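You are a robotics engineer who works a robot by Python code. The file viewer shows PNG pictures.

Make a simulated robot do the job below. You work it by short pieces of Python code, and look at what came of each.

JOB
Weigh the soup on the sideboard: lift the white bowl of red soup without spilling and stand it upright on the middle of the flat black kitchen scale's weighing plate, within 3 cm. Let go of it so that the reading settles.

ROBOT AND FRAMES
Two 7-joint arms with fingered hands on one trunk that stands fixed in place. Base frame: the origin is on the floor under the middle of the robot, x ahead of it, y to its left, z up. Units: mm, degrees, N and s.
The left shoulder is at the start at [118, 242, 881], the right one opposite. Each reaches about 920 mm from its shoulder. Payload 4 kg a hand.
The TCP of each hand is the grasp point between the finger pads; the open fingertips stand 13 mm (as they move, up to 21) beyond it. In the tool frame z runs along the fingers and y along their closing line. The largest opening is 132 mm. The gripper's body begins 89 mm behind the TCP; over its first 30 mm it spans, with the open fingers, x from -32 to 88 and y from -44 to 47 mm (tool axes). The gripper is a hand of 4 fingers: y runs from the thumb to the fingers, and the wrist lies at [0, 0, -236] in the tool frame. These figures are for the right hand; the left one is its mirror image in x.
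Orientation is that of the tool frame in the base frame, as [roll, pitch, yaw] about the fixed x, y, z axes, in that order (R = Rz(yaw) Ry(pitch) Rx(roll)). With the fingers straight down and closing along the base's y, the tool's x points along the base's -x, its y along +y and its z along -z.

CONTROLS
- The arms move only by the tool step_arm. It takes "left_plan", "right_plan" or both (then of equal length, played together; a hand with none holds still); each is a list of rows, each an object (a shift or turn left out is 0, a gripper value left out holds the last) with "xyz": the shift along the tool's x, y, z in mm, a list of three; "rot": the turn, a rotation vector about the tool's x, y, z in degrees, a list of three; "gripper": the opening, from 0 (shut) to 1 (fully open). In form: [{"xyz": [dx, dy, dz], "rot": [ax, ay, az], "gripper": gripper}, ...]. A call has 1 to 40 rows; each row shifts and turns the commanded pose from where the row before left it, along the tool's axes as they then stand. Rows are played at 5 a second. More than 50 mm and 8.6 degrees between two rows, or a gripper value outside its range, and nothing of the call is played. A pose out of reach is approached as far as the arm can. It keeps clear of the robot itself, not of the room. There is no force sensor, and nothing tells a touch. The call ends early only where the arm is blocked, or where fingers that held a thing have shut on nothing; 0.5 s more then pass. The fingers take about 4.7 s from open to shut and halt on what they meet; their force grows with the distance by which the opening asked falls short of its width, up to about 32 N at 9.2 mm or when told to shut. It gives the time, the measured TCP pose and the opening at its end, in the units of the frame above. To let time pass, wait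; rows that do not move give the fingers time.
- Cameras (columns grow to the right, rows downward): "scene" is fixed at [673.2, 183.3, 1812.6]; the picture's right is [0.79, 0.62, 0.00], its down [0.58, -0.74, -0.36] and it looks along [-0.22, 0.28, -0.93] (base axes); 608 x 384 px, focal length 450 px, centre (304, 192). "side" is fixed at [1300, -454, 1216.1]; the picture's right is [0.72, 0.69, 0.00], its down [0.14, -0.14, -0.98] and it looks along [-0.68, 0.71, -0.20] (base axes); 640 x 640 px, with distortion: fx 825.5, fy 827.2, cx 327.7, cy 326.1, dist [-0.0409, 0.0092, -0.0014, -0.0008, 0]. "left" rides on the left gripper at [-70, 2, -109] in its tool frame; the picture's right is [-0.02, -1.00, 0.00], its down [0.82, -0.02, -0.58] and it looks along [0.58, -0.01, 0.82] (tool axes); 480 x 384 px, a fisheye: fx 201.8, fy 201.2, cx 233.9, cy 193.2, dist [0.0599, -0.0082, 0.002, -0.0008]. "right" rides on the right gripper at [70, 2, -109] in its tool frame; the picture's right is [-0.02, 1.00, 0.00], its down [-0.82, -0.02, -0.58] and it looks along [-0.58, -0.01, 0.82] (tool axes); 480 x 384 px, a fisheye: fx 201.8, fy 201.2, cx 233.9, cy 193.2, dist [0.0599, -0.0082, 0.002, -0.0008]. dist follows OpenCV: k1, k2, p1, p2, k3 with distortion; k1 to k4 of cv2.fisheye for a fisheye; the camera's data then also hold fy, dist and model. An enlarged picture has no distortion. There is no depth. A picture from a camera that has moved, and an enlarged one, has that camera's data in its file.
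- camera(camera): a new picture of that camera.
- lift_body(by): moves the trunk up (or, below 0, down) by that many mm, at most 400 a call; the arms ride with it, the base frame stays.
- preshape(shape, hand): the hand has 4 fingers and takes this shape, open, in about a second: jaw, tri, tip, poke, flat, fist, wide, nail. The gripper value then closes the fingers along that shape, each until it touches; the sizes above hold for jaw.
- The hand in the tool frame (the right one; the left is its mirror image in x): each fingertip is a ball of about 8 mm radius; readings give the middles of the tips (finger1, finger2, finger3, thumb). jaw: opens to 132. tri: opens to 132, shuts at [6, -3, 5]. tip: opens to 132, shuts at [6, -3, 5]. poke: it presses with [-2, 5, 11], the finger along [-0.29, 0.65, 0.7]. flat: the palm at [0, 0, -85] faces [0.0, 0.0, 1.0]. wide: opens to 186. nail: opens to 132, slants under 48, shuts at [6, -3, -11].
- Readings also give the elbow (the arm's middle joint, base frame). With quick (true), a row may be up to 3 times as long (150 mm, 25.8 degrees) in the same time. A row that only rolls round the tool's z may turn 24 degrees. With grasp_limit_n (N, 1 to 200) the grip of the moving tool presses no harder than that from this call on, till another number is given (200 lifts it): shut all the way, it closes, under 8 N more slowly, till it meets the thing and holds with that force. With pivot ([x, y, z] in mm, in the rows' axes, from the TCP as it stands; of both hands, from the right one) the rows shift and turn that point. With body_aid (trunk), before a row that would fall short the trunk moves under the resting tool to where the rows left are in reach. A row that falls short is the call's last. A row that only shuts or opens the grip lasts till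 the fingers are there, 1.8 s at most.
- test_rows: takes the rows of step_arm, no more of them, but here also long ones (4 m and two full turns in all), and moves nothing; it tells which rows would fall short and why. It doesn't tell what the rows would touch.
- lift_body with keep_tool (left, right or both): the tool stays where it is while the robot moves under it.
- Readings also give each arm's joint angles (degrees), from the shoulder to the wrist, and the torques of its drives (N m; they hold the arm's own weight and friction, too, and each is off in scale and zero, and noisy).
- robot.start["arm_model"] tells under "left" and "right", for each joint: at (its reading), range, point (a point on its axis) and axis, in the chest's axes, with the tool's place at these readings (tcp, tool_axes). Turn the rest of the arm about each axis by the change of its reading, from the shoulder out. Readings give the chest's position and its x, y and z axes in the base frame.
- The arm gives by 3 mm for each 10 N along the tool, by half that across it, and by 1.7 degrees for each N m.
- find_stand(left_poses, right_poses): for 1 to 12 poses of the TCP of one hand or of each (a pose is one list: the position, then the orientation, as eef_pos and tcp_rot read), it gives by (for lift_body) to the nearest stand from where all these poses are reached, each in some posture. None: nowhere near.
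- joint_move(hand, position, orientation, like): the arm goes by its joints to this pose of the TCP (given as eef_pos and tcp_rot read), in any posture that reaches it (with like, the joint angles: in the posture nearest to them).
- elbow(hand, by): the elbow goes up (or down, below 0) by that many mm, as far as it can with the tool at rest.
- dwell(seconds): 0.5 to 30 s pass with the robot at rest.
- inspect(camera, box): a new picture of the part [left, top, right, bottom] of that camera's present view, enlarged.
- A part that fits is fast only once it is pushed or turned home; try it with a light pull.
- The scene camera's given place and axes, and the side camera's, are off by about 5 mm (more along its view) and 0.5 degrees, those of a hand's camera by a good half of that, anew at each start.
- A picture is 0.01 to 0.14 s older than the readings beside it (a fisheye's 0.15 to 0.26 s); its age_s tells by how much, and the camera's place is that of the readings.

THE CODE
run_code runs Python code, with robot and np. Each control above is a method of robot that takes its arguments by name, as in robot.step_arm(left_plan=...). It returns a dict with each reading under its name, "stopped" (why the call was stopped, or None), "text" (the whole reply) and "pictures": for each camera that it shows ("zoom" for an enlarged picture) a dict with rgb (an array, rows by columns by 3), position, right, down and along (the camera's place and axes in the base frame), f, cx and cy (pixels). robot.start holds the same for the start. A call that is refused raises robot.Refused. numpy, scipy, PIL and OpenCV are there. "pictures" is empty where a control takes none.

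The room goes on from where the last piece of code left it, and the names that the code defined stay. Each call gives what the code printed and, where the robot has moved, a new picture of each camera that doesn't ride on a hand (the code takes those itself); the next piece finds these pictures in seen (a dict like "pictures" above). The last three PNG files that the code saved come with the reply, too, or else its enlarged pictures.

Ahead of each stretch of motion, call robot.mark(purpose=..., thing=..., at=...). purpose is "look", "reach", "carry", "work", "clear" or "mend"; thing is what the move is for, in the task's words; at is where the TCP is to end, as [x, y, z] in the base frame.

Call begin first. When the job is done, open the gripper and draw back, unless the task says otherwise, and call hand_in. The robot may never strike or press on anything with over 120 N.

Request:
begin()

```text
The code runs in /workdir/runs/start0.
t: 0.0
left_eef_pos: [310.3, 421.1, 1073.8]
left_tcp_rot: [-179.9, 0.0, 180.0]
left_gripper_width: 131.9
left_shape: jaw
left_fingertips: [[-18.7, 74.3, 5.0], [18.2, 73.9, 4.1], [17.6, -73.8, 5.1], [-18.2, -73.7, 4.5]]
left_joint angles: [47.6, 142.4, 7.6, 95.2, -32.9, 115.2, -79.9]
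left_joint torques: [0.87, 6.18, 2.64, -5.45, 0.02, 0.13, -0.05]
left_elbow: [26.3, 456.9, 1151.0]
right_eef_pos: [468.3, 56.0, 1079.6]
right_tcp_rot: [180.0, 0.0, -179.9]
right_gripper_width: 131.9
right_shape: jaw
right_fingertips: [[18.8, 73.8, 4.5], [-18.4, 74.6, 5.0], [-18.1, -73.4, 4.8], [17.3, -74.6, 4.6]]
right_joint angles: [164.7, -2.0, -91.4, 54.2, 137.3, -115.2, -23.3]
right_joint torques: [14.61, 5.01, 4.67, -4.23, 0.18, -0.14, 0.14]
right_elbow: [334.2, -198.6, 1158.7]
trunk travel left (down, up): [-114.0, 641.0]
chest position: [101.1, 0.5, 888.2]
chest axes: [[0.923, 0.0001, -0.3849], [-0.0002, 1.0, -0.0001], [0.3849, 0.0001, 0.923]]
at 0 s; pictures: scene, side
```

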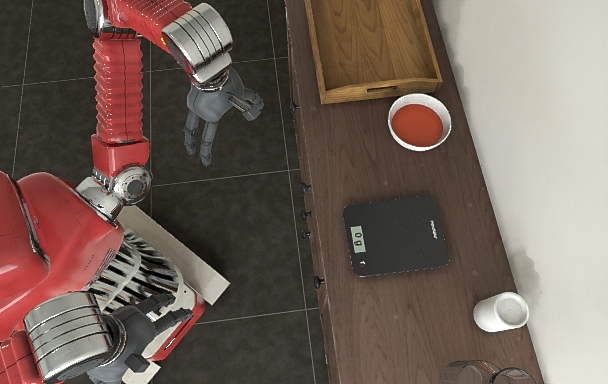

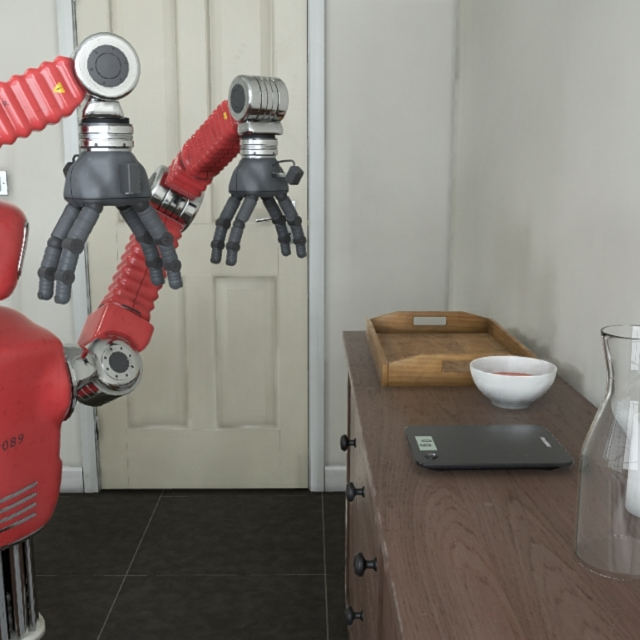

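```python
import json, cv2
from PIL import Image
print({k:v for k,v in robot.start.items() if k not in('pictures','text')})
for k,p in robot.start['pictures'].items():
    print(k,{a:b for a,b in p.items() if a!='rgb'})
z1=robot.inspect(camera='scene',box=[370,75,470,165])
z2=robot.inspect(camera='side',box=[455,330,575,430])
z3=robot.inspect(camera='scene',box=[330,180,470,290])
for z in (z1,z2,z3):
    print({a:(b if a!='rgb' else b.shape) for a,b in z['pictures']['zoom'].items()})
```

```text
{'stopped': None, 't': 0.0, 'left_eef_pos': [310.3, 421.1, 1073.8], 'left_tcp_rot': [-179.9, 0.0, 180.0], 'left_gripper_width': 131.9, 'left_shape': 'jaw', 'left_fingertips': [[-18.7, 74.3, 5.0], [18.2, 73.9, 4.1], [17.6, -73.8, 5.1], [-18.2, -73.7, 4.5]], 'left_joint angles': [47.6, 142.4, 7.6, 95.2, -32.9, 115.2, -79.9], 'left_joint torques': [0.87, 6.18, 2.64, -5.45, 0.02, 0.13, -0.05], 'left_elbow': [26.3, 456.9, 1151.0], 'right_eef_pos': [468.3, 56.0, 1079.6], 'right_tcp_rot': [180.0, 0.0, -179.9], 'right_gripper_width': 131.9, 'right_shape': 'jaw', 'right_fingertips': [[18.8, 73.8, 4.5], [-18.4, 74.6, 5.0], [-18.1, -73.4, 4.8], [17.3, -74.6, 4.6]], 'right_joint angles': [164.7, -2.0, -91.4, 54.2, 137.3, -115.2, -23.3], 'right_joint torques': [14.61, 5.01, 4.67, -4.23, 0.18, -0.14, 0.14], 'right_elbow': [334.2, -198.6, 1158.7], 'trunk travel left (down, up)': [-114.0, 641.0], 'chest position': [101.1, 0.5, 888.2], 'chest axes': [[0.923, 0.0001, -0.3849], [-0.0002, 1.0, -0.0001], [0.3849, 0.0001, 0.923]], 'arm_model': {'left': {'at': [47.62, 142.41, 7.61, 95.15, -32.92, 115.21, -79.89], 'range': [[-66.0, 170.0], [-23.0, 147.0], [-147.0, 147.0], [2.0, 144.0], [-164.0, 164.0], [-115.0, 115.0], [-172.0, 172.0]], 'point': [[18.7, 170.4, 1.2], [18.7, 242.3, 1.2], [-43.5, 307.0, 57.8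], [-169.7, 454.8, 214.2], [-117.3, 456.6, 309.6], [28.7, 421.3, 473.0], [49.9, 421.2, 422.2]], 'axis': [[0.0, -1.0, -0.0001], [0.6734, 0.0, 0.7392], [0.5857, -0.61, -0.5336], [0.5362, 0.7854, -0.3093], [-0.6579, 0.1593, -0.7361], [0.1627, 0.9844, 0.0676], [-0.385, 0.0002, 0.9229]], 'slides': [False, False, False, False, False, False, False], 'tcp': [119.7, 421.2, 254.8], 'tool_axes': [[-0.9229, 0.0007, -0.385], [0.0007, 1.0, 0.0001], [0.385, -0.0002, -0.9229]]}, 'right': {'at': [164.7, -1.99, -91.4, 54.25, 137.31, -115.24, -23.26], 'range': [[-66.0, 170.0], [-23.0, 147.0], [-147.0, 147.0], [2.0, 144.0], [-164.0, 164.0], [-115.0, 115.0], [-172.0, 172.0]], 'point': [[18.7, -170.5, 1.2], [18.7, -242.4, 1.2], [46.5, -238.8, 103.4], [112.1, -199.3, 340.9], [135.6, -129.7, 421.2], [172.3, 54.8, 539.0], [193.5, 54.8, 488.3]], 'axis': [[0.0, -1.0, -0.0001], [0.9648, 0.0, -0.263], [0.2629, 0.0347, 0.9642], [-0.9647, 0.0244, 0.2621], [0.1653, 0.8311, 0.5309], [0.8481, -0.3946, 0.3537], [0.3849, -0.0001, -0.923]], 'slides': [False, False, False, False, False, False, False], 'tcp': [263.3, 54.8, 320.9], 'tool_axes': [[-0.923, -0.0004, -0.3849], [-0.0004, 1.0, -0.0002], [0.3849, -0.0001, -0.923]]}}}
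scene {'position': array([ 673.2,  183.3, 1812.6]), 'right': array([0.7878, 0.6159, 0.    ]), 'down': array([ 0.5754, -0.736 , -0.3567]), 'along': array([-0.2197,  0.281 , -0.9342]), 'f': 449.8, 'cx': 304.0, 'cy': 192.0, 'age_s': 0.087}
right {'position': array([ 398.1,   56.2, 1188. ]), 'right': array([ 0.0248,  0.9997, -0.0013]), 'down': array([ 0.8169, -0.0195,  0.5766]), 'along': array([ 0.5763, -0.0153, -0.817 ]), 'f': 201.8, 'cx': 233.9, 'cy': 193.2, 'fy': 201.2, 'dist': array([ 0.0599, -0.0082,  0.002 , -0.0008]), 'model': 'fisheye', 'age_s': 0.24}
left {'position': array([ 379. ,  422.9, 1182.4]), 'right': array([ 2.410e-02, -9.997e-01,  2.000e-04]), 'down': array([-0.8165, -0.0196,  0.577 ]), 'along': array([-0.5769, -0.014 , -0.8168]), 'f': 201.8, 'cx': 233.9, 'cy': 193.2, 'fy': 201.2, 'dist': array([ 0.0599, -0.0082,  0.002 , -0.0008]), 'model': 'fisheye', 'age_s': 0.171}
side {'position': array([1300. , -454. , 1216.1]), 'right': array([0.7224, 0.6914, 0.    ]), 'down': array([ 0.1351, -0.1412, -0.9807]), 'along': array([-0.6781,  0.7085, -0.1954]), 'f': 825.5, 'cx': 327.7, 'cy': 326.1, 'fy': 827.2, 'dist': array([-0.0409,  0.0092, -0.0014, -0.0008,  0.    ]), 'model': 'radial', 'age_s': 0.085}
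{'position': array([ 673.2,  183.3, 1812.6]), 'right': array([0.7878, 0.6159, 0.    ]), 'down': array([ 0.5754, -0.736 , -0.3567]), 'along': array([-0.2197,  0.281 , -0.9342]), 'f': 1919.1, 'cx': -190.9, 'cy': 499.2, 'age_s': 0.087, 'rgb': (384, 608, 3)}
{'position': array([1300. , -454. , 1216.1]), 'right': array([0.7224, 0.6914, 0.    ]), 'down': array([ 0.1351, -0.1412, -0.9807]), 'along': array([-0.6781,  0.7085, -0.1954]), 'f': 4361.0, 'cx': -673.5, 'cy': 34.1, 'age_s': 0.085, 'rgb': (640, 640, 3)}
{'position': array([ 673.2,  183.3, 1812.6]), 'right': array([0.7878, 0.6159, 0.    ]), 'down': array([ 0.5754, -0.736 , -0.3567]), 'along': array([-0.2197,  0.281 , -0.9342]), 'f': 1570.2, 'cx': -31.1, 'cy': 41.9, 'age_s': 0.087, 'rgb': (384, 608, 3)}
at 0 s; pictures: 002_zoom.png, 003_zoom.png, 004_zoom.png
```

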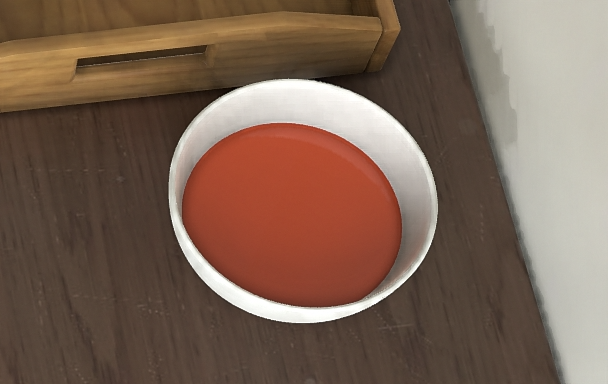

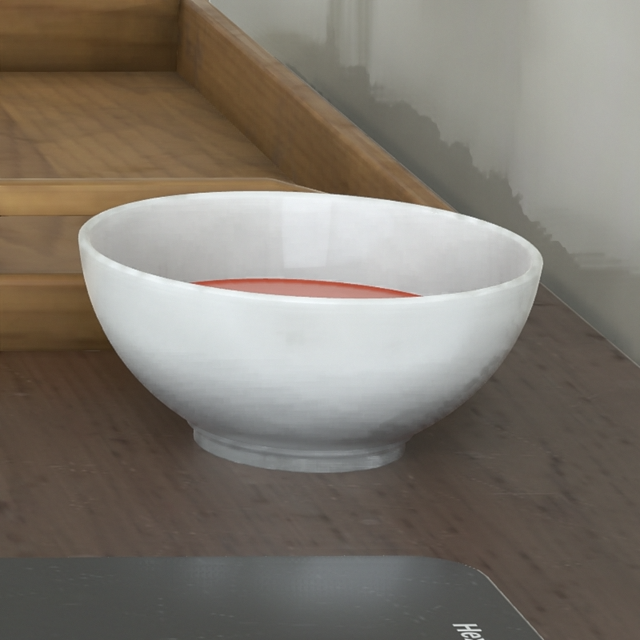

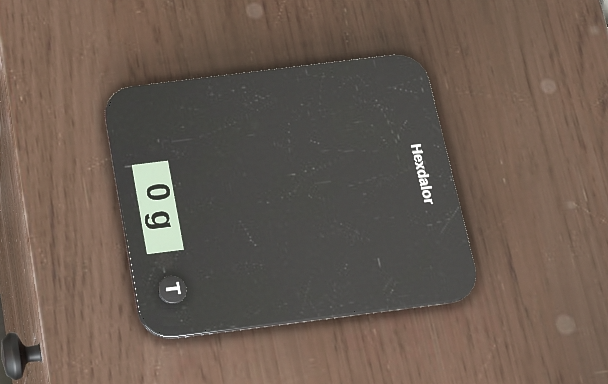

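```python
z4=robot.inspect(camera='side',box=[395,370,585,520])
Z1,Z2,Z3,Z4=[z['pictures']['zoom'] for z in (z1,z2,z3,z4)]
def ray(c,u,v):
    f=c['f'];fy=c.get('fy',f)
    if 'dist' in c:
        K=np.array([[f,0,c['cx']],[0,fy,c['cy']],[0,0,1]])
        pt=np.array([[[u,v]]],float)
        if c['model']=='fisheye': x,y=cv2.fisheye.undistortPoints(pt,K,np.array(c['dist']))[0,0]
        else: x,y=cv2.undistortPoints(pt,K,np.array(c['dist']))[0,0]
    else: x,y=(u-c['cx'])/f,(v-c['cy'])/fy
    d=x*c['right']+y*c['down']+c['along']
    return np.array(c['position']),d/np.linalg.norm(d)
def proj(c,P):
    P=np.atleast_2d(P)-c['position']
    X=np.stack([P@c['right'],P@c['down'],P@c['along']],1)
    f=c['f'];fy=c.get('fy',f)
    K=np.array([[f,0,c['cx']],[0,fy,c['cy']],[0,0,1]])
    if 'dist' in c:
        if c['model']=='fisheye': return cv2.fisheye.projectPoints(X[:,None,:].copy(),np.zeros(3),np.zeros(3),K,np.array(c['dist']))[0][:,0]
        return cv2.projectPoints(X,np.zeros(3),np.zeros(3),K,np.array(c['dist']))[0][:,0]
    return np.stack([f*X[:,0]/X[:,2]+c['cx'],fy*X[:,1]/X[:,2]+c['cy']],1)
def onz(c,u,v,z):
    o,d=ray(c,u,v); return o+d*(z-o[2])/d[2]
def tri(*obs):
    A=np.zeros((3,3));b=np.zeros(3);rs=[]
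    for c,u,v in obs:
        o,d=ray(c,u,v);M=np.eye(3)-np.outer(d,d);A+=M;b+=M@o;rs.append((o,M))
    p=np.linalg.solve(A,b); return p,[np.linalg.norm(M@(p-o)) for o,M in rs]
def save(img,name,s=1):
    im=Image.fromarray(img)
    if s!=1: im=im.resize((int(im.width*s),int(im.height*s)),Image.LANCZOS)
    im.save(name)
save(Z1['rgb'],'a.png',2);save(Z2['rgb'],'b.png',1.5);save(Z4['rgb'],'c.png',1.5)
```

```text
at 0 s; pictures: a.png, b.png, c.png
```

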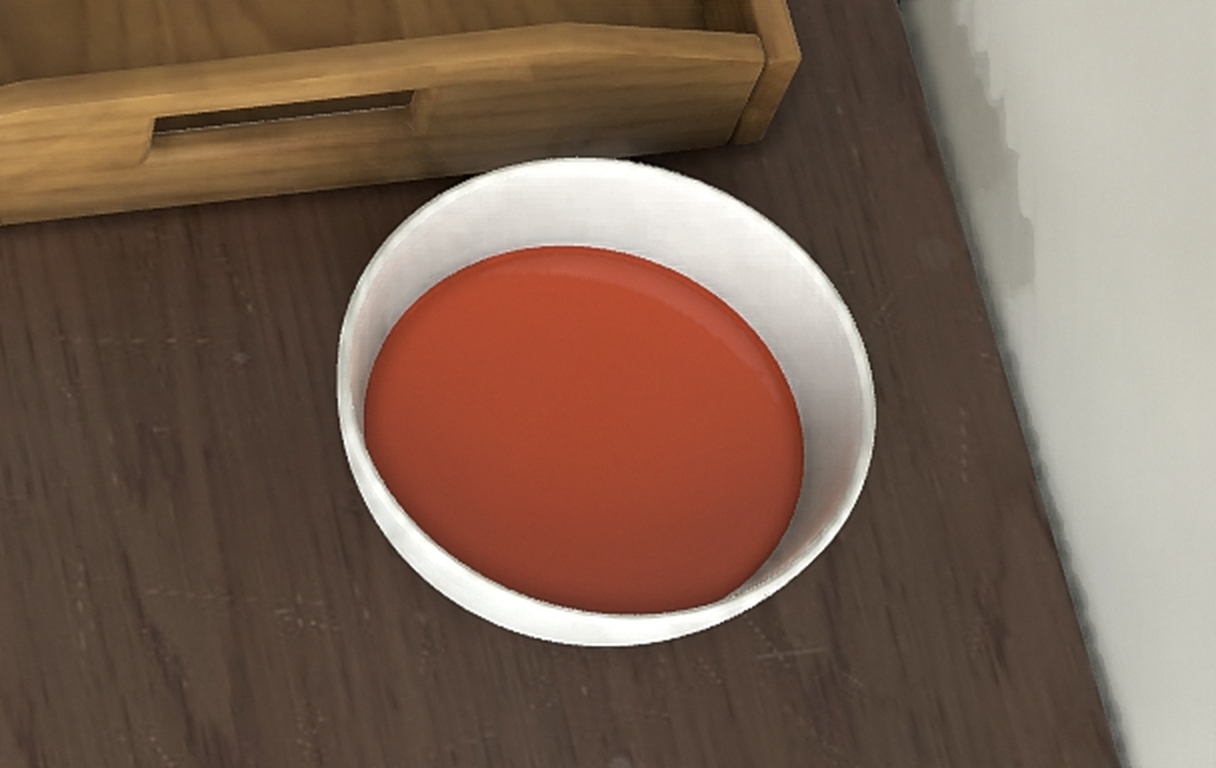

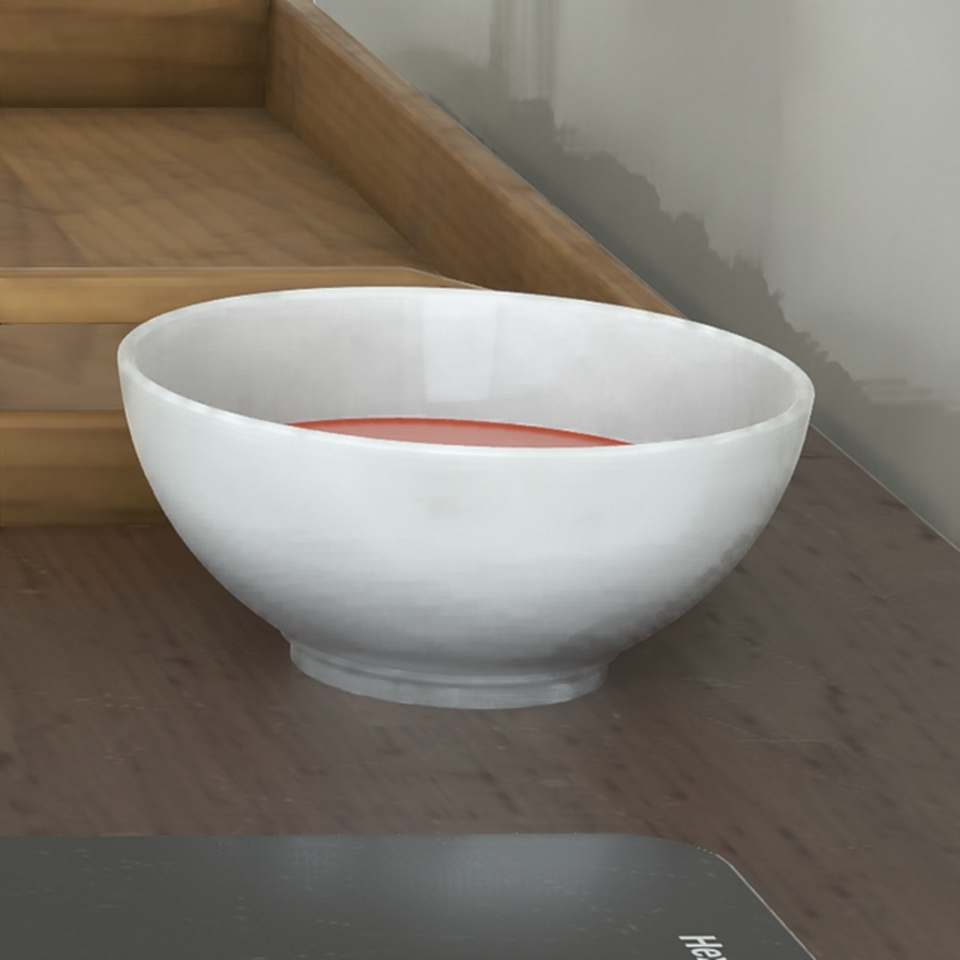

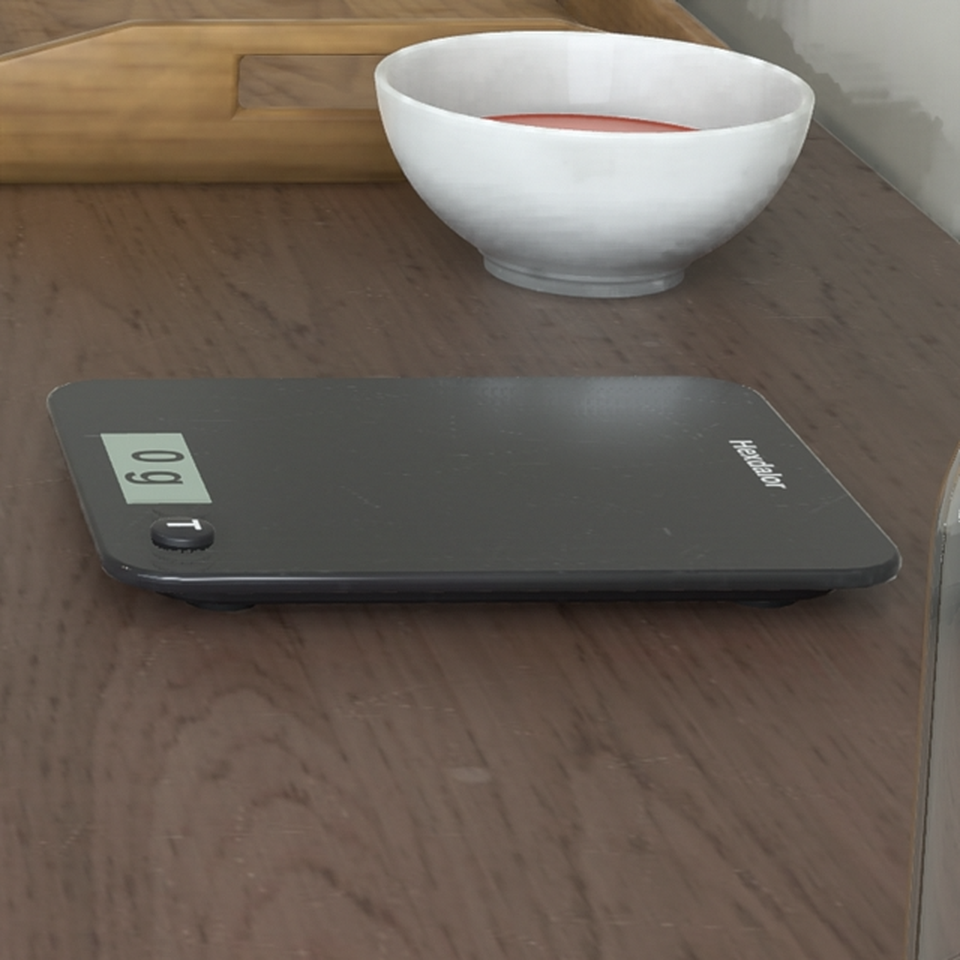

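```python
from scipy.optimize import least_squares
def circ(p,n=720):
    a=np.linspace(0,2*np.pi,n);return np.stack([p[0]+p[3]*np.cos(a),p[1]+p[3]*np.sin(a),np.full(n,p[2])],1)
def cdist(c,p,pts):
    uv=proj(c,circ(p,3000)); pts=np.array(pts)
    return np.sqrt(((pts[:,None]-uv[None])**2).sum(2)).min(1)
s_pts=np.array([(578,157),(470,178),(380,248),(340,340),(337,390),(876,410),(855,320),(780,228),(680,175),(850,510),(790,582)])/2
d_pts=np.array([(118,357),(200,303),(380,287),(600,303),(750,339),(815,392),(500,456),(300,435),(700,447)])/1.5
r=least_squares(lambda p:np.r_[cdist(Z1,p,s_pts)/Z1['f']*1100,cdist(Z2,p,d_pts)/Z2['f']*1300],[550,700,900,70],diff_step=1e-4)
rim=r.x;print('rim',rim,r.fun.round(1))
# scale features
for n,a,b in [('T',(172,289),(183/1.5,525/1.5)),('disp1',(132,165),(101/1.5,434/1.5)),('disp2',(168,161),(181/1.5,433/1.5)),('disp3',(184,250),(212/1.5,502/1.5)),('disp4',(147,254),(127/1.5,504/1.5)),('H',(416,148),(741/1.5,443/1.5)),('r',(427,203),(775/1.5,487/1.5))]:
    print(n,tri((Z3,*a),(Z4,*b)))
# foot
f_pts=np.array([(291,660),(330,686),(400,703),(480,709),(560,702),(606,678)])/1.5
r=least_squares(lambda p:cdist(Z2,[rim[0],rim[1],p[0],p[1]],f_pts),[rim[2]-60,30],diff_step=1e-4);print('foot',r.x,r.fun.round(1))
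# soup
q1=np.array([(565,246),(470,268),(390,335),(365,410),(804,450),(780,365),(700,285),(770,555)])/2
q2=np.array([(290,424),(420,417),(540,425),(630,443)])/1.5
r=least_squares(lambda p:np.r_[cdist(Z1,p,q1)/Z1['f']*1100,cdist(Z2,p,q2)/Z2['f']*1300],[rim[0],rim[1],rim[2]-20,58],diff_step=1e-4);print('soup',r.x,r.fun.round(1))
```

```text
rim [556.81732954 786.12449136 863.98279658  75.79002084] [0.1 0.8 0.8 1.  1.4 1.6 1.2 1.3 1.2 1.8 0.4 4.9 0.9 0.  0.6 1.8 5.4 0.6
 0.5 1.9]
T (array([648.15485214, 431.6315897 , 816.35140842]), [np.float64(3.0891587619226555), np.float64(3.0891587619225094)])
disp1 (array([579.22854236, 483.59211335, 813.74573765]), [np.float64(3.0862107904125935), np.float64(3.0862107904127383)])
disp2 (array([596.35510258, 500.37281774, 813.92400548]), [np.float64(3.003392902160349), np.float64(3.0033929021602606)])
disp3 (array([639.26990036, 457.67029585, 814.08632269]), [np.float64(2.877272208972014), np.float64(2.877272208972021)])
disp4 (array([621.88236313, 440.91712774, 813.56193068]), [np.float64(2.8888444039719654), np.float64(2.8888444039719348)])
H (array([720.92772143, 609.29520982, 813.08839739]), [np.float64(2.892884030710748), np.float64(2.892884030710794)])
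r (array([746.98576835, 581.95602036, 812.78564826]), [np.float64(3.091650862858504), np.float64(3.0916508628584474)])
foot [799.09597419  41.95022017] [12.1  2.   2.4  4.6  5.6  1.4]
soup [556.11190315 785.52361789 836.51142614  62.98918807] [0.1 0.4 0.1 0.3 0.1 0.2 0.1 0.3 1.2 0.2 0.6 0.9]
at 0 s; pictures: none, as the robot has not moved
```

```python
R0=robot.camera(camera='right')['pictures']['right'];L0=robot.camera(camera='left')['pictures']['left']
save(R0['rgb'],'a.png',2);save(L0['rgb'],'b.png',2);save(robot.start['pictures']['scene']['rgb'],'c.png',2)
```

```text
at 0 s; pictures: a.png, b.png, c.png
```

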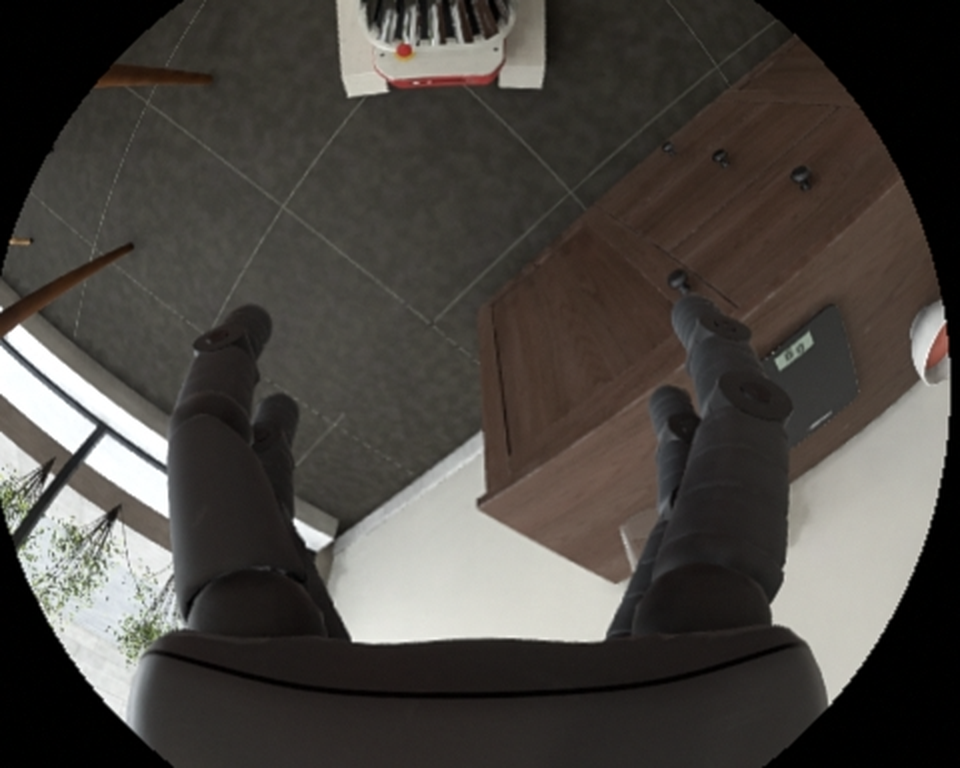

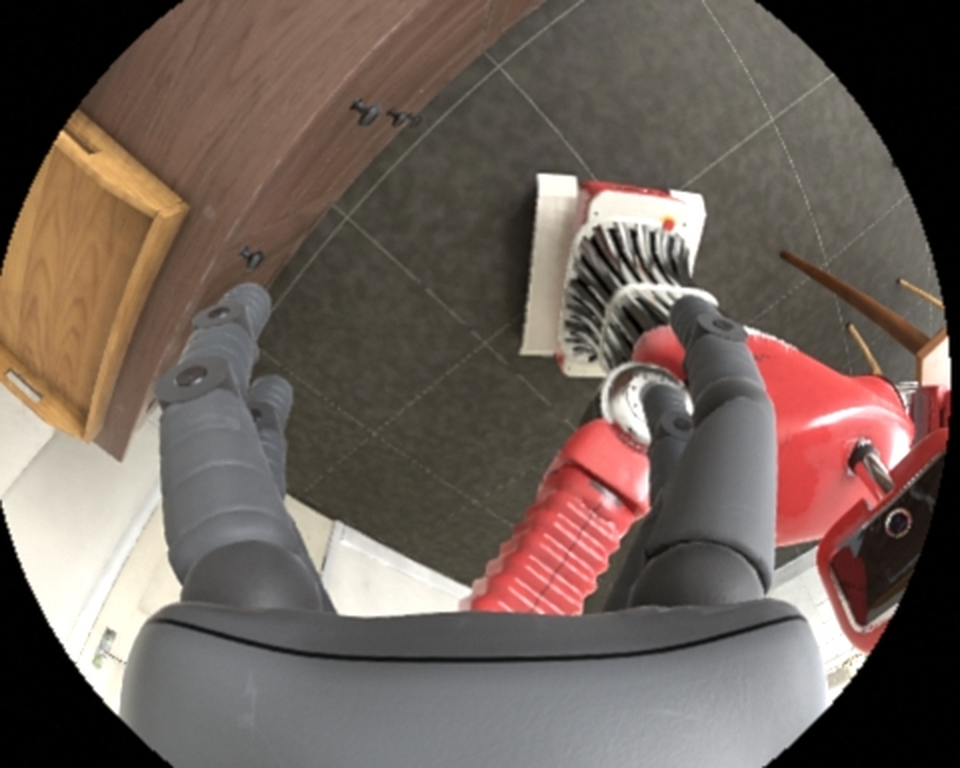

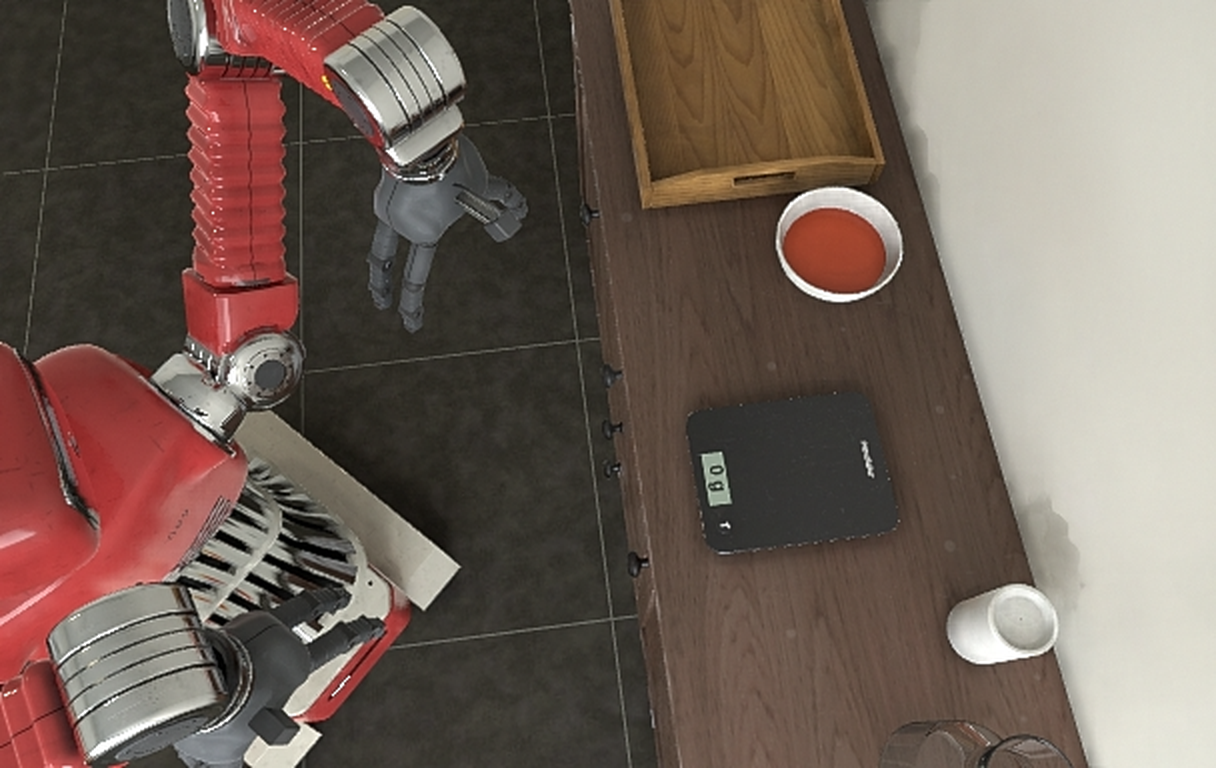

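```python
S0=robot.start['pictures']['scene'];D0=robot.start['pictures']['side']
# tray end wall: handle slot corners, top
print('tray top right knee',tri((Z1,560/2,24/2),(Z2,405/1.5,267/1.5)))
print('slot top left',tri((Z1,153/2,118/2),(Z4,240/1.5,55/1.5)))
for uv in [(0,224),(400,184),(755,142)]:
    p=onz(Z1,uv[0]/2,uv[1]/2,796);print('tray bottom',p)
# scale corners
for uv in [(101,88),(424,51),(482,299),(143,341)]:
    print(onz(Z3,*uv,813.5))
from scipy.spatial.transform import Rotation as Rot
def Rtool(az,tilt):
    # az: direction (deg) of tool -x (camera side of the left hand) ; tilt: fingers lean toward az by tilt
    R0=np.array([[-1,0,0],[0,1,0],[0,0,-1.]])
    return Rot.from_euler('z',az,degrees=True).as_matrix()@Rot.from_euler('y',-tilt,degrees=True).as_matrix()@R0
def rpy(R): return Rot.from_matrix(R).as_euler('xyz',degrees=True)
B=np.array([556.5,785.8,852]);SC=np.array([668,530,870])
for az in (45,-45):
  for t in (0,10,20,30):
    R=Rtool(az,t)
    r=robot.find_stand(left_poses=[list(B)+list(rpy(R)),list(B+[0,0,60])+list(rpy(R)),list(SC)+list(rpy(R))])
    print(az,t,R[:,2].round(2),r['text'])
h=robot.inspect(camera='side',box=[20,130,200,310])
h2=robot.inspect(camera='side',box=[195,145,325,275])
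```

```text
tray top right knee (array([481.07986961, 888.38076704, 856.09167796]), [np.float64(4.552523238990619), np.float64(4.552523238990426)])
slot top left (array([401.96303312, 794.3075481 , 845.30452626]), [np.float64(4.477686731415785), np.float64(4.477686731415836)])
tray bottom [369.68377072 761.92491852 796.        ]
tray bottom [458.48772817 849.51853454 796.        ]
tray bottom [536.69311348 929.90465478 796.        ]
[528.80432062 512.43710357 813.5       ]
[685.97037327 669.09574423 813.5       ]
[806.00999291 547.41644624 813.5       ]
[650.52374094 391.75678584 813.5       ]
45 0 [ 0.  0. -1.] by: None
45 10 [ 0.12  0.12 -0.98] by: None
45 20 [ 0.24  0.24 -0.94] by: None
45 30 [ 0.35  0.35 -0.87] by: 0.0
-45 0 [ 0.  0. -1.] by: None
-45 10 [ 0.12 -0.12 -0.98] by: None
-45 20 [ 0.24 -0.24 -0.94] by: None
-45 30 [ 0.35 -0.35 -0.87] by: None
at 0 s; pictures: scene, side, 016_zoom.png, 017_zoom.png
```

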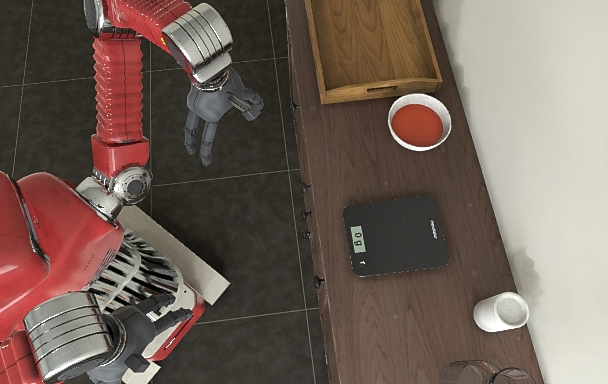

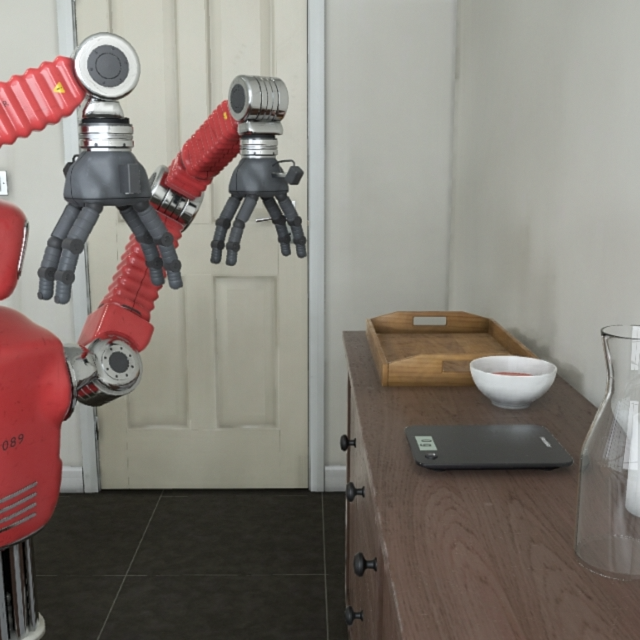

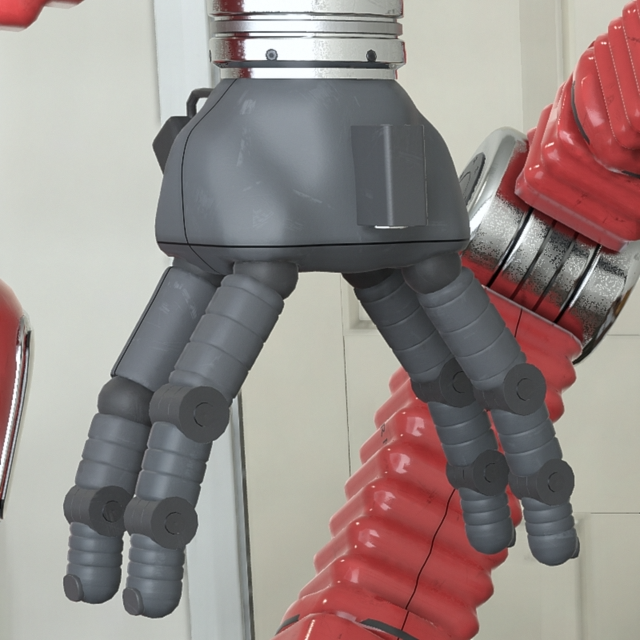

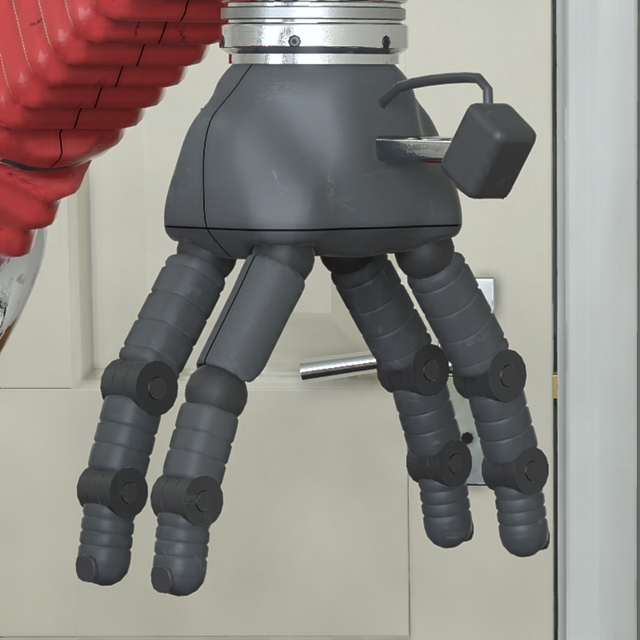

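```python
for az in (45,52):
  for t in (14,18,21,24,27):
    R=Rtool(az,t)
    out=[]
    for dz in (0,40,60):
        r=robot.find_stand(left_poses=[list(B)+list(rpy(R)),list(B+[0,0,dz])+list(rpy(R))])
        out.append(r['by'])
    print(az,t,out)
def rows_to(p0,R0,poses,grip=None):
    rows=[];p=np.array(p0,float);R=R0
    for i,(q,Q) in enumerate(poses):
        row={'xyz':[float(x) for x in R.T@(np.array(q)-p)],'rot':[float(x) for x in Rot.from_matrix(R.T@Q).as_rotvec(degrees=True)]}
        if grip is not None and grip[i] is not None: row['gripper']=float(grip[i])
        rows.append(row);p=np.array(q,float);R=Q
    return rows
def pose(r,h='left'): return np.array(r[h+'_eef_pos']),Rot.from_euler('xyz',r[h+'_tcp_rot'],degrees=True).as_matrix()
p0,Rs=pose(robot.start)
for t in (22,25,28,31):
    R=Rtool(47,t)
    r=robot.test_rows(left_plan=rows_to(p0,Rs,[(B-80*R[:,2],R),(B,R),(B+[0,0,45],R),(SC+[0,0,30],R),(SC,R)]))
    print(t,r['text'])
```

```text
45 14 [None, None, None]
45 18 [None, None, None]
45 21 [0.0, 100.0, None]
45 24 [0.0, 100.0, 100.0]
45 27 [0.0, 0.0, 100.0]
52 14 [None, None, None]
52 18 [None, None, None]
52 21 [0.0, 100.0, None]
52 24 [0.0, 0.0, 100.0]
52 27 [0.0, 0.0, 100.0]
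22 every row is in reach
left fingertips at the last pose, as now bent (base frame): [[626.0, 594.0, 874.0], [603.0, 570.0, 861.0], [711.0, 469.0, 861.0], [734.0, 493.0, 874.0]]
25 every row is in reach
left fingertips at the last pose, as now bent (base frame): [[625.0, 594.0, 875.0], [603.0, 570.0, 860.0], [711.0, 469.0, 860.0], [734.0, 493.0, 875.0]]
28 every row is in reach
left fingertips at the last pose, as now bent (base frame): [[625.0, 594.0, 876.0], [604.0, 571.0, 859.0], [712.0, 470.0, 859.0], [734.0, 493.0, 876.0]]
31 every row is in reach
left fingertips at the last pose, as now bent (base frame): [[625.0, 594.0, 877.0], [604.0, 571.0, 859.0], [712.0, 470.0, 859.0], [733.0, 493.0, 877.0]]
at 0 s; pictures: scene, side
```

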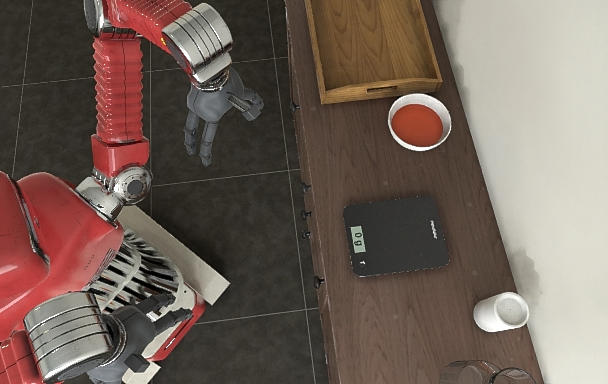

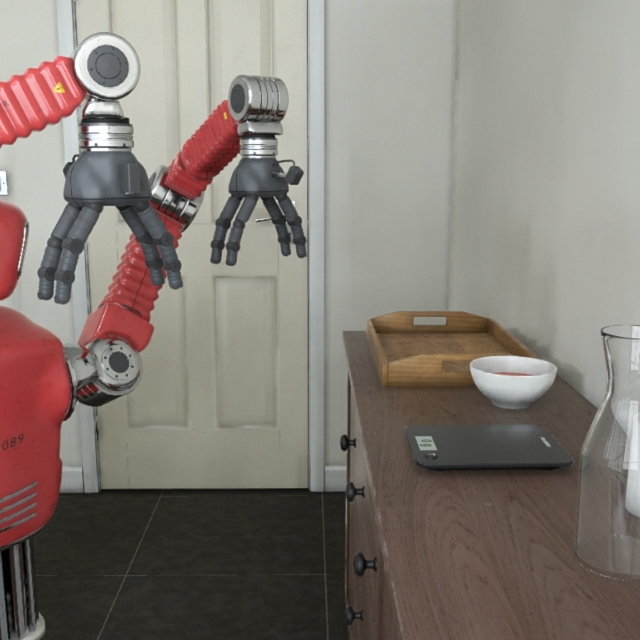

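```python
from scipy.spatial.transform import Slerp
RG=Rtool(46,24)
C=np.array([556.5,785.8,862.]);G=C+RG[:,2]*11/np.cos(np.radians(24))
PRE=G-65*RG[:,2]
def ss(s): return 3*s*s-2*s**3
def bez(P,s):
    P=[np.array(p,float) for p in P]
    while len(P)>1: P=[(1-s)*a+s*b for a,b in zip(P[:-1],P[1:])]
    return P[0]
def path(P,Ra,Rb,n,prof=ss):
    u=np.linspace(0,1,400);pts=np.array([bez(P,s) for s in u]);L=np.r_[0,np.cumsum(np.linalg.norm(np.diff(pts,axis=0),axis=1))]
    sl=Slerp([0,1],Rot.from_matrix([Ra,Rb]));out=[]
    for i in range(1,n+1):
        s=min(1,prof(i/n));out.append((bez(P,np.interp(s*L[-1],L,u)),sl(s).as_matrix()))
    return out
poses=path([p0,PRE-110*RG[:,2],PRE],Rs,RG,15)
rows=rows_to(p0,Rs,poses,[None]*5+[0.915]*10)
print([round(np.linalg.norm(r['xyz'])) for r in rows])
t=robot.test_rows(left_plan=rows_to(p0,Rs,poses+[(G,RG),(G+[0,0,50],RG),(SC+[0,0,30],RG),(SC,RG)]))
print(t['text'])
if 'every row is in reach' in t['text']:
    robot.mark(purpose='reach',thing='white bowl of red soup',at=[float(x) for x in G])
    r=robot.preshape(shape='wide',hand='left');print(r['left_fingertips'],r['left_gripper_width'])
    r=robot.step_arm(left_plan=rows);print(r['text']);print(PRE,rpy(RG))
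    cp,cR=PRE.copy(),RG.copy()
    L1=robot.camera(camera='left')['pictures']['left']
    Z5=robot.inspect(camera='side',box=[440,280,580,420])['pictures']['zoom']
    Z6=robot.inspect(camera='scene',box=[360,60,480,170])['pictures']['zoom']
    save(L1['rgb'],'a.png',2.5);save(Z5['rgb'],'b.png',1.5);save(Z6['rgb'],'c.png',2)
```

```text
[6, 17, 26, 33, 39, 43, 45, 46, 45, 43, 39, 33, 26, 17, 6]
every row is in reach
left fingertips at the last pose, as now bent (base frame): [[627.0, 595.0, 875.0], [604.0, 571.0, 860.0], [710.0, 468.0, 860.0], [733.0, 492.0, 875.0]]
[[-17.5, 101.4, -12.3], [18.0, 101.4, -11.9], [17.7, -101.6, -11.9], [-17.7, -101.3, -14.3]] 185.9
t: 5.1
left_eef_pos: [541.8, 769.9, 913.2]
left_tcp_rot: [179.9, 23.8, -134.2]
left_gripper_width: 169.7
left_shape: wide
left_fingertips: [[-18.0, 92.9, -7.0], [17.9, 93.3, -7.5], [17.9, -93.5, -7.1], [-18.6, -93.1, -7.3]]
left_joint angles: [8.0, 126.1, -0.5, 55.2, -59.1, 73.8, -71.6]
left_joint torques: [10.21, 12.49, 3.86, -5.06, -0.05, -0.32, -0.05]
left_elbow: [200.3, 529.5, 1077.8]
right_eef_pos: [468.1, 55.6, 1079.6]
right_tcp_rot: [180.0, -0.1, -179.9]
right_gripper_width: 131.9
right_shape: jaw
right_fingertips: [[18.8, 73.8, 4.5], [-18.4, 74.6, 5.0], [-18.1, -73.4, 4.8], [17.3, -74.6, 4.6]]
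right_joint angles: [164.6, -1.9, -91.4, 54.4, 137.3, -115.2, -23.2]
right_joint torques: [14.73, 4.82, 4.64, -4.47, 0.13, -0.01, 0.03]
right_elbow: [336.4, -202.5, 1160.1]
left joints allow a turn about the tool's z of: [100.0, -260.0]
trunk travel left (down, up): [-114.0, 641.0]
chest position: [101.2, 0.5, 888.5]
chest axes: [[0.9231, 0.0001, -0.3846], [-0.0001, 1.0, -0.0001], [0.3846, 0.0001, 0.9231]]
[541.53680427 770.30515723 910.38045475] [-180.   24. -134.]
at 5 s; pictures: scene, side, a.png, b.png, c.png
```

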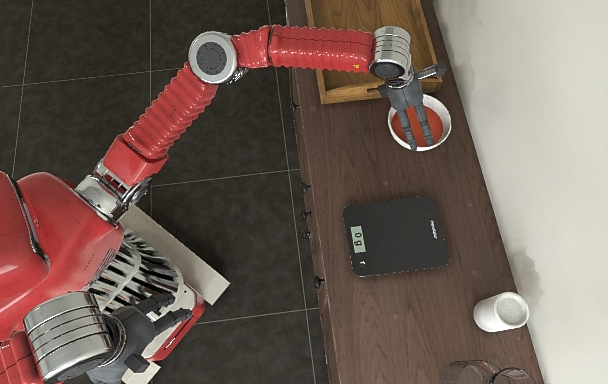

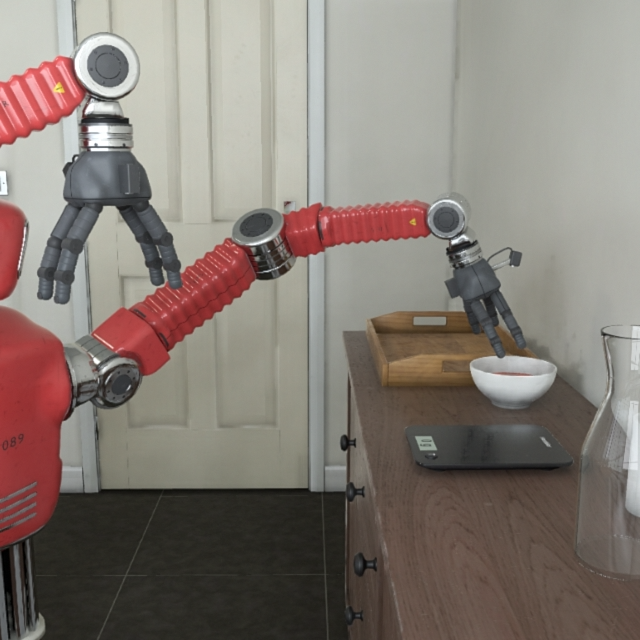

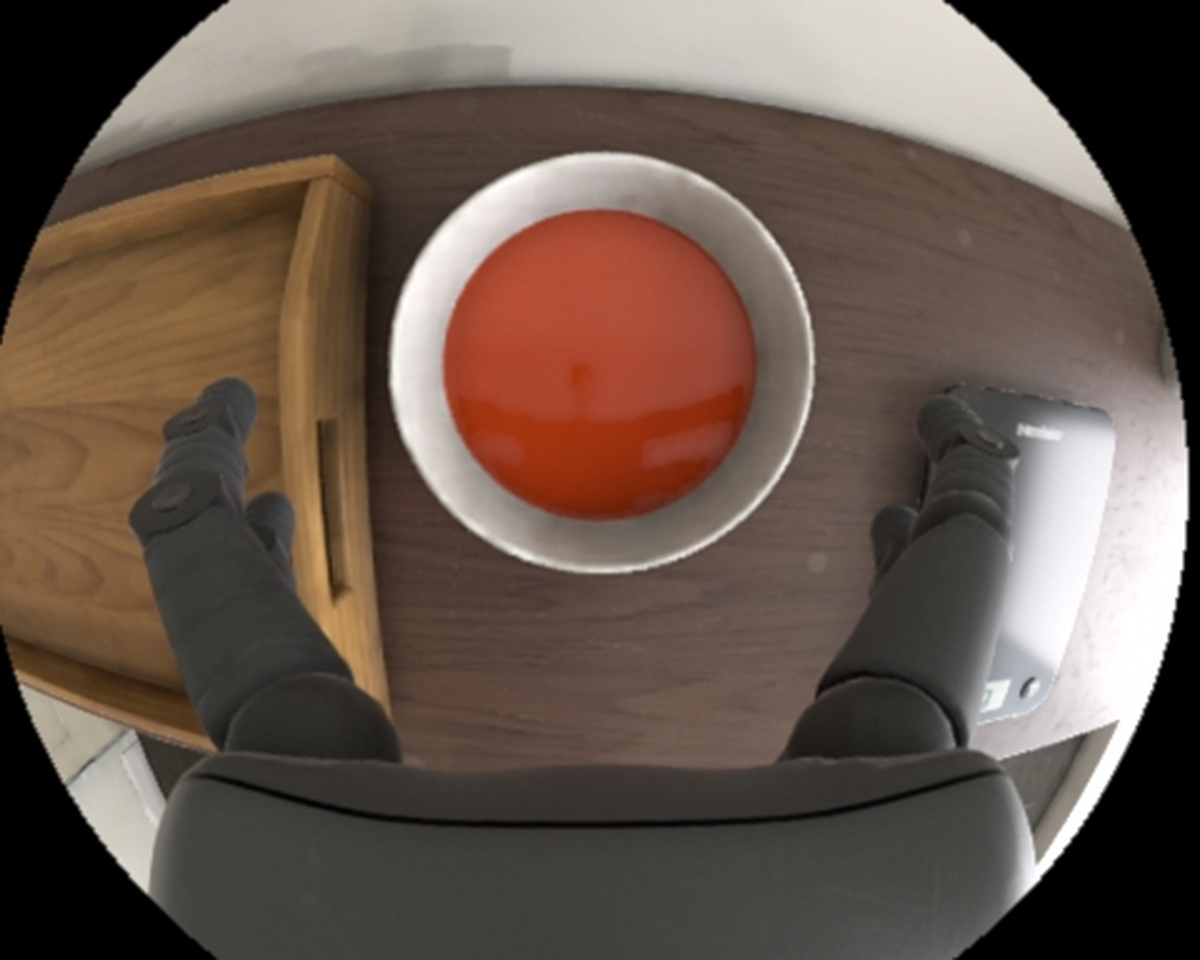

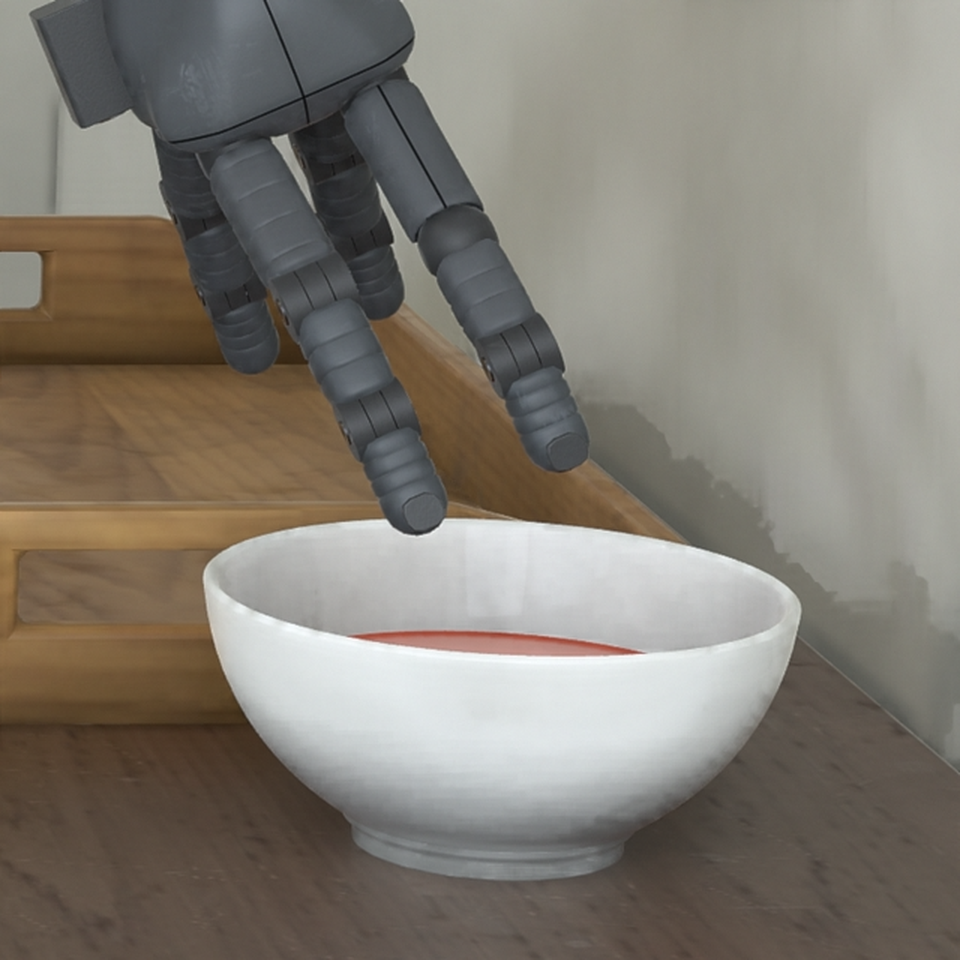

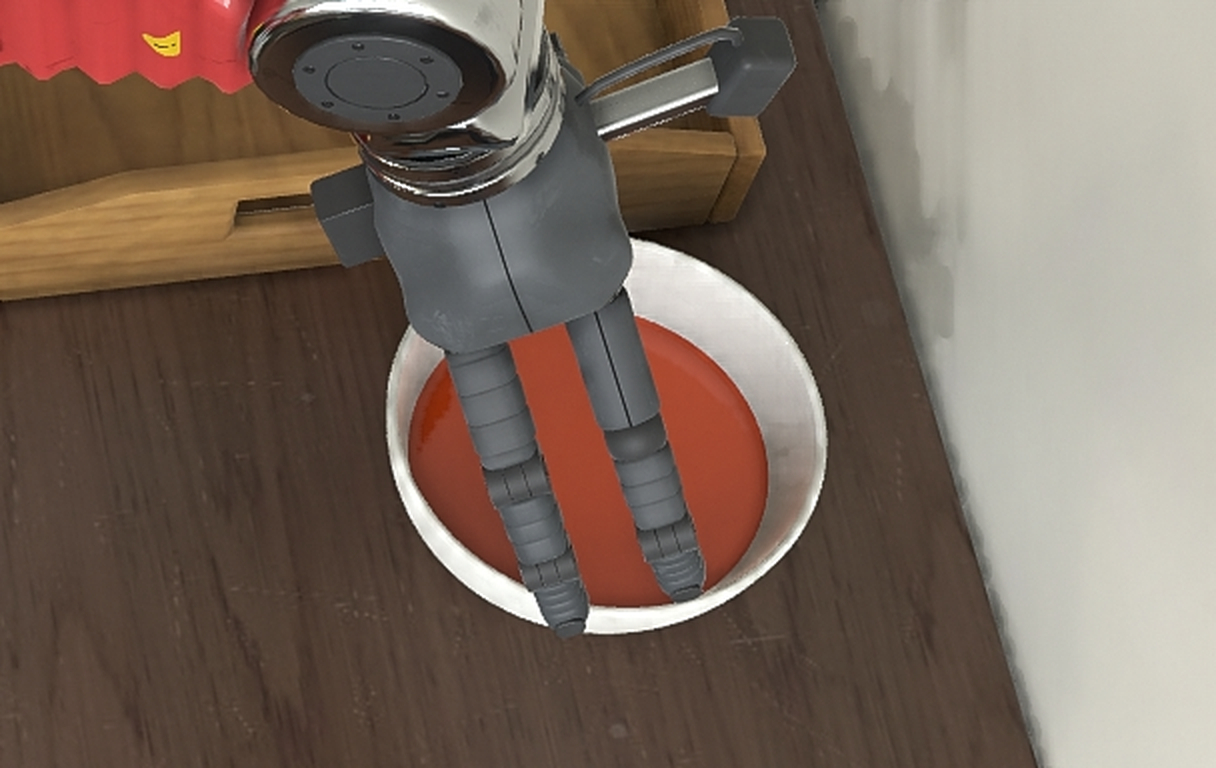

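```python
rr=robot.camera(camera='left');L1=rr['pictures']['left']
print(rr.get('left_eef_pos'),rr.get('left_tcp_rot'))
p1,R1=pose(rr if 'left_eef_pos' in rr else r);tips=p1+np.array(r['left_fingertips'])@R1.T;print(tips)
def overlay(c,s,name,balls=(),circs=()):
    im=cv2.resize(c['rgb'],None,fx=s,fy=s,interpolation=cv2.INTER_CUBIC)
    for t in balls:
        d=t-c['position'];d/=np.linalg.norm(d);a=np.cross(d,[0.3,0.2,1]);a/=np.linalg.norm(a);b=np.cross(d,a)
        an=np.linspace(0,2*np.pi,40)[:,None]
        uv=proj(c,t+8*(a*np.cos(an)+b*np.sin(an)))*s
        cv2.polylines(im,[uv.round().astype(np.int32)],True,(0,255,0),1)
        print(name,(proj(c,t)*s).round())
    for p in circs:
        cv2.polylines(im,[(proj(c,circ(p))*s).round().astype(np.int32)],True,(0,0,255),1)
    Image.fromarray(im).save(name)
rim0=[556.5,785.8,864,74.5]
overlay(L1,2.5,'a.png',tips,[rim0]);overlay(Z5,1.5,'b.png',tips,[rim0]);overlay(Z6,2,'c.png',tips,[rim0])
```

```text
None None
[[484.67469055 844.39297259 927.01687573]
 [461.34786888 820.97797505 912.98771749]
 [595.47032461 690.95826272 912.32343232]
 [618.4098924  715.12078855 927.23646605]]
a.png [[225. 406.]]
a.png [[265. 517.]]
a.png [[901. 528.]]
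a.png [[947. 420.]]
b.png [[369. 279.]]
b.png [[246. 330.]]
b.png [[412. 487.]]
b.png [[552. 425.]]
c.png [[568.  90.]]
c.png [[463. 125.]]
c.png [[587. 616.]]
c.png [[702. 581.]]
at 5 s; pictures: a.png, b.png, c.png
```

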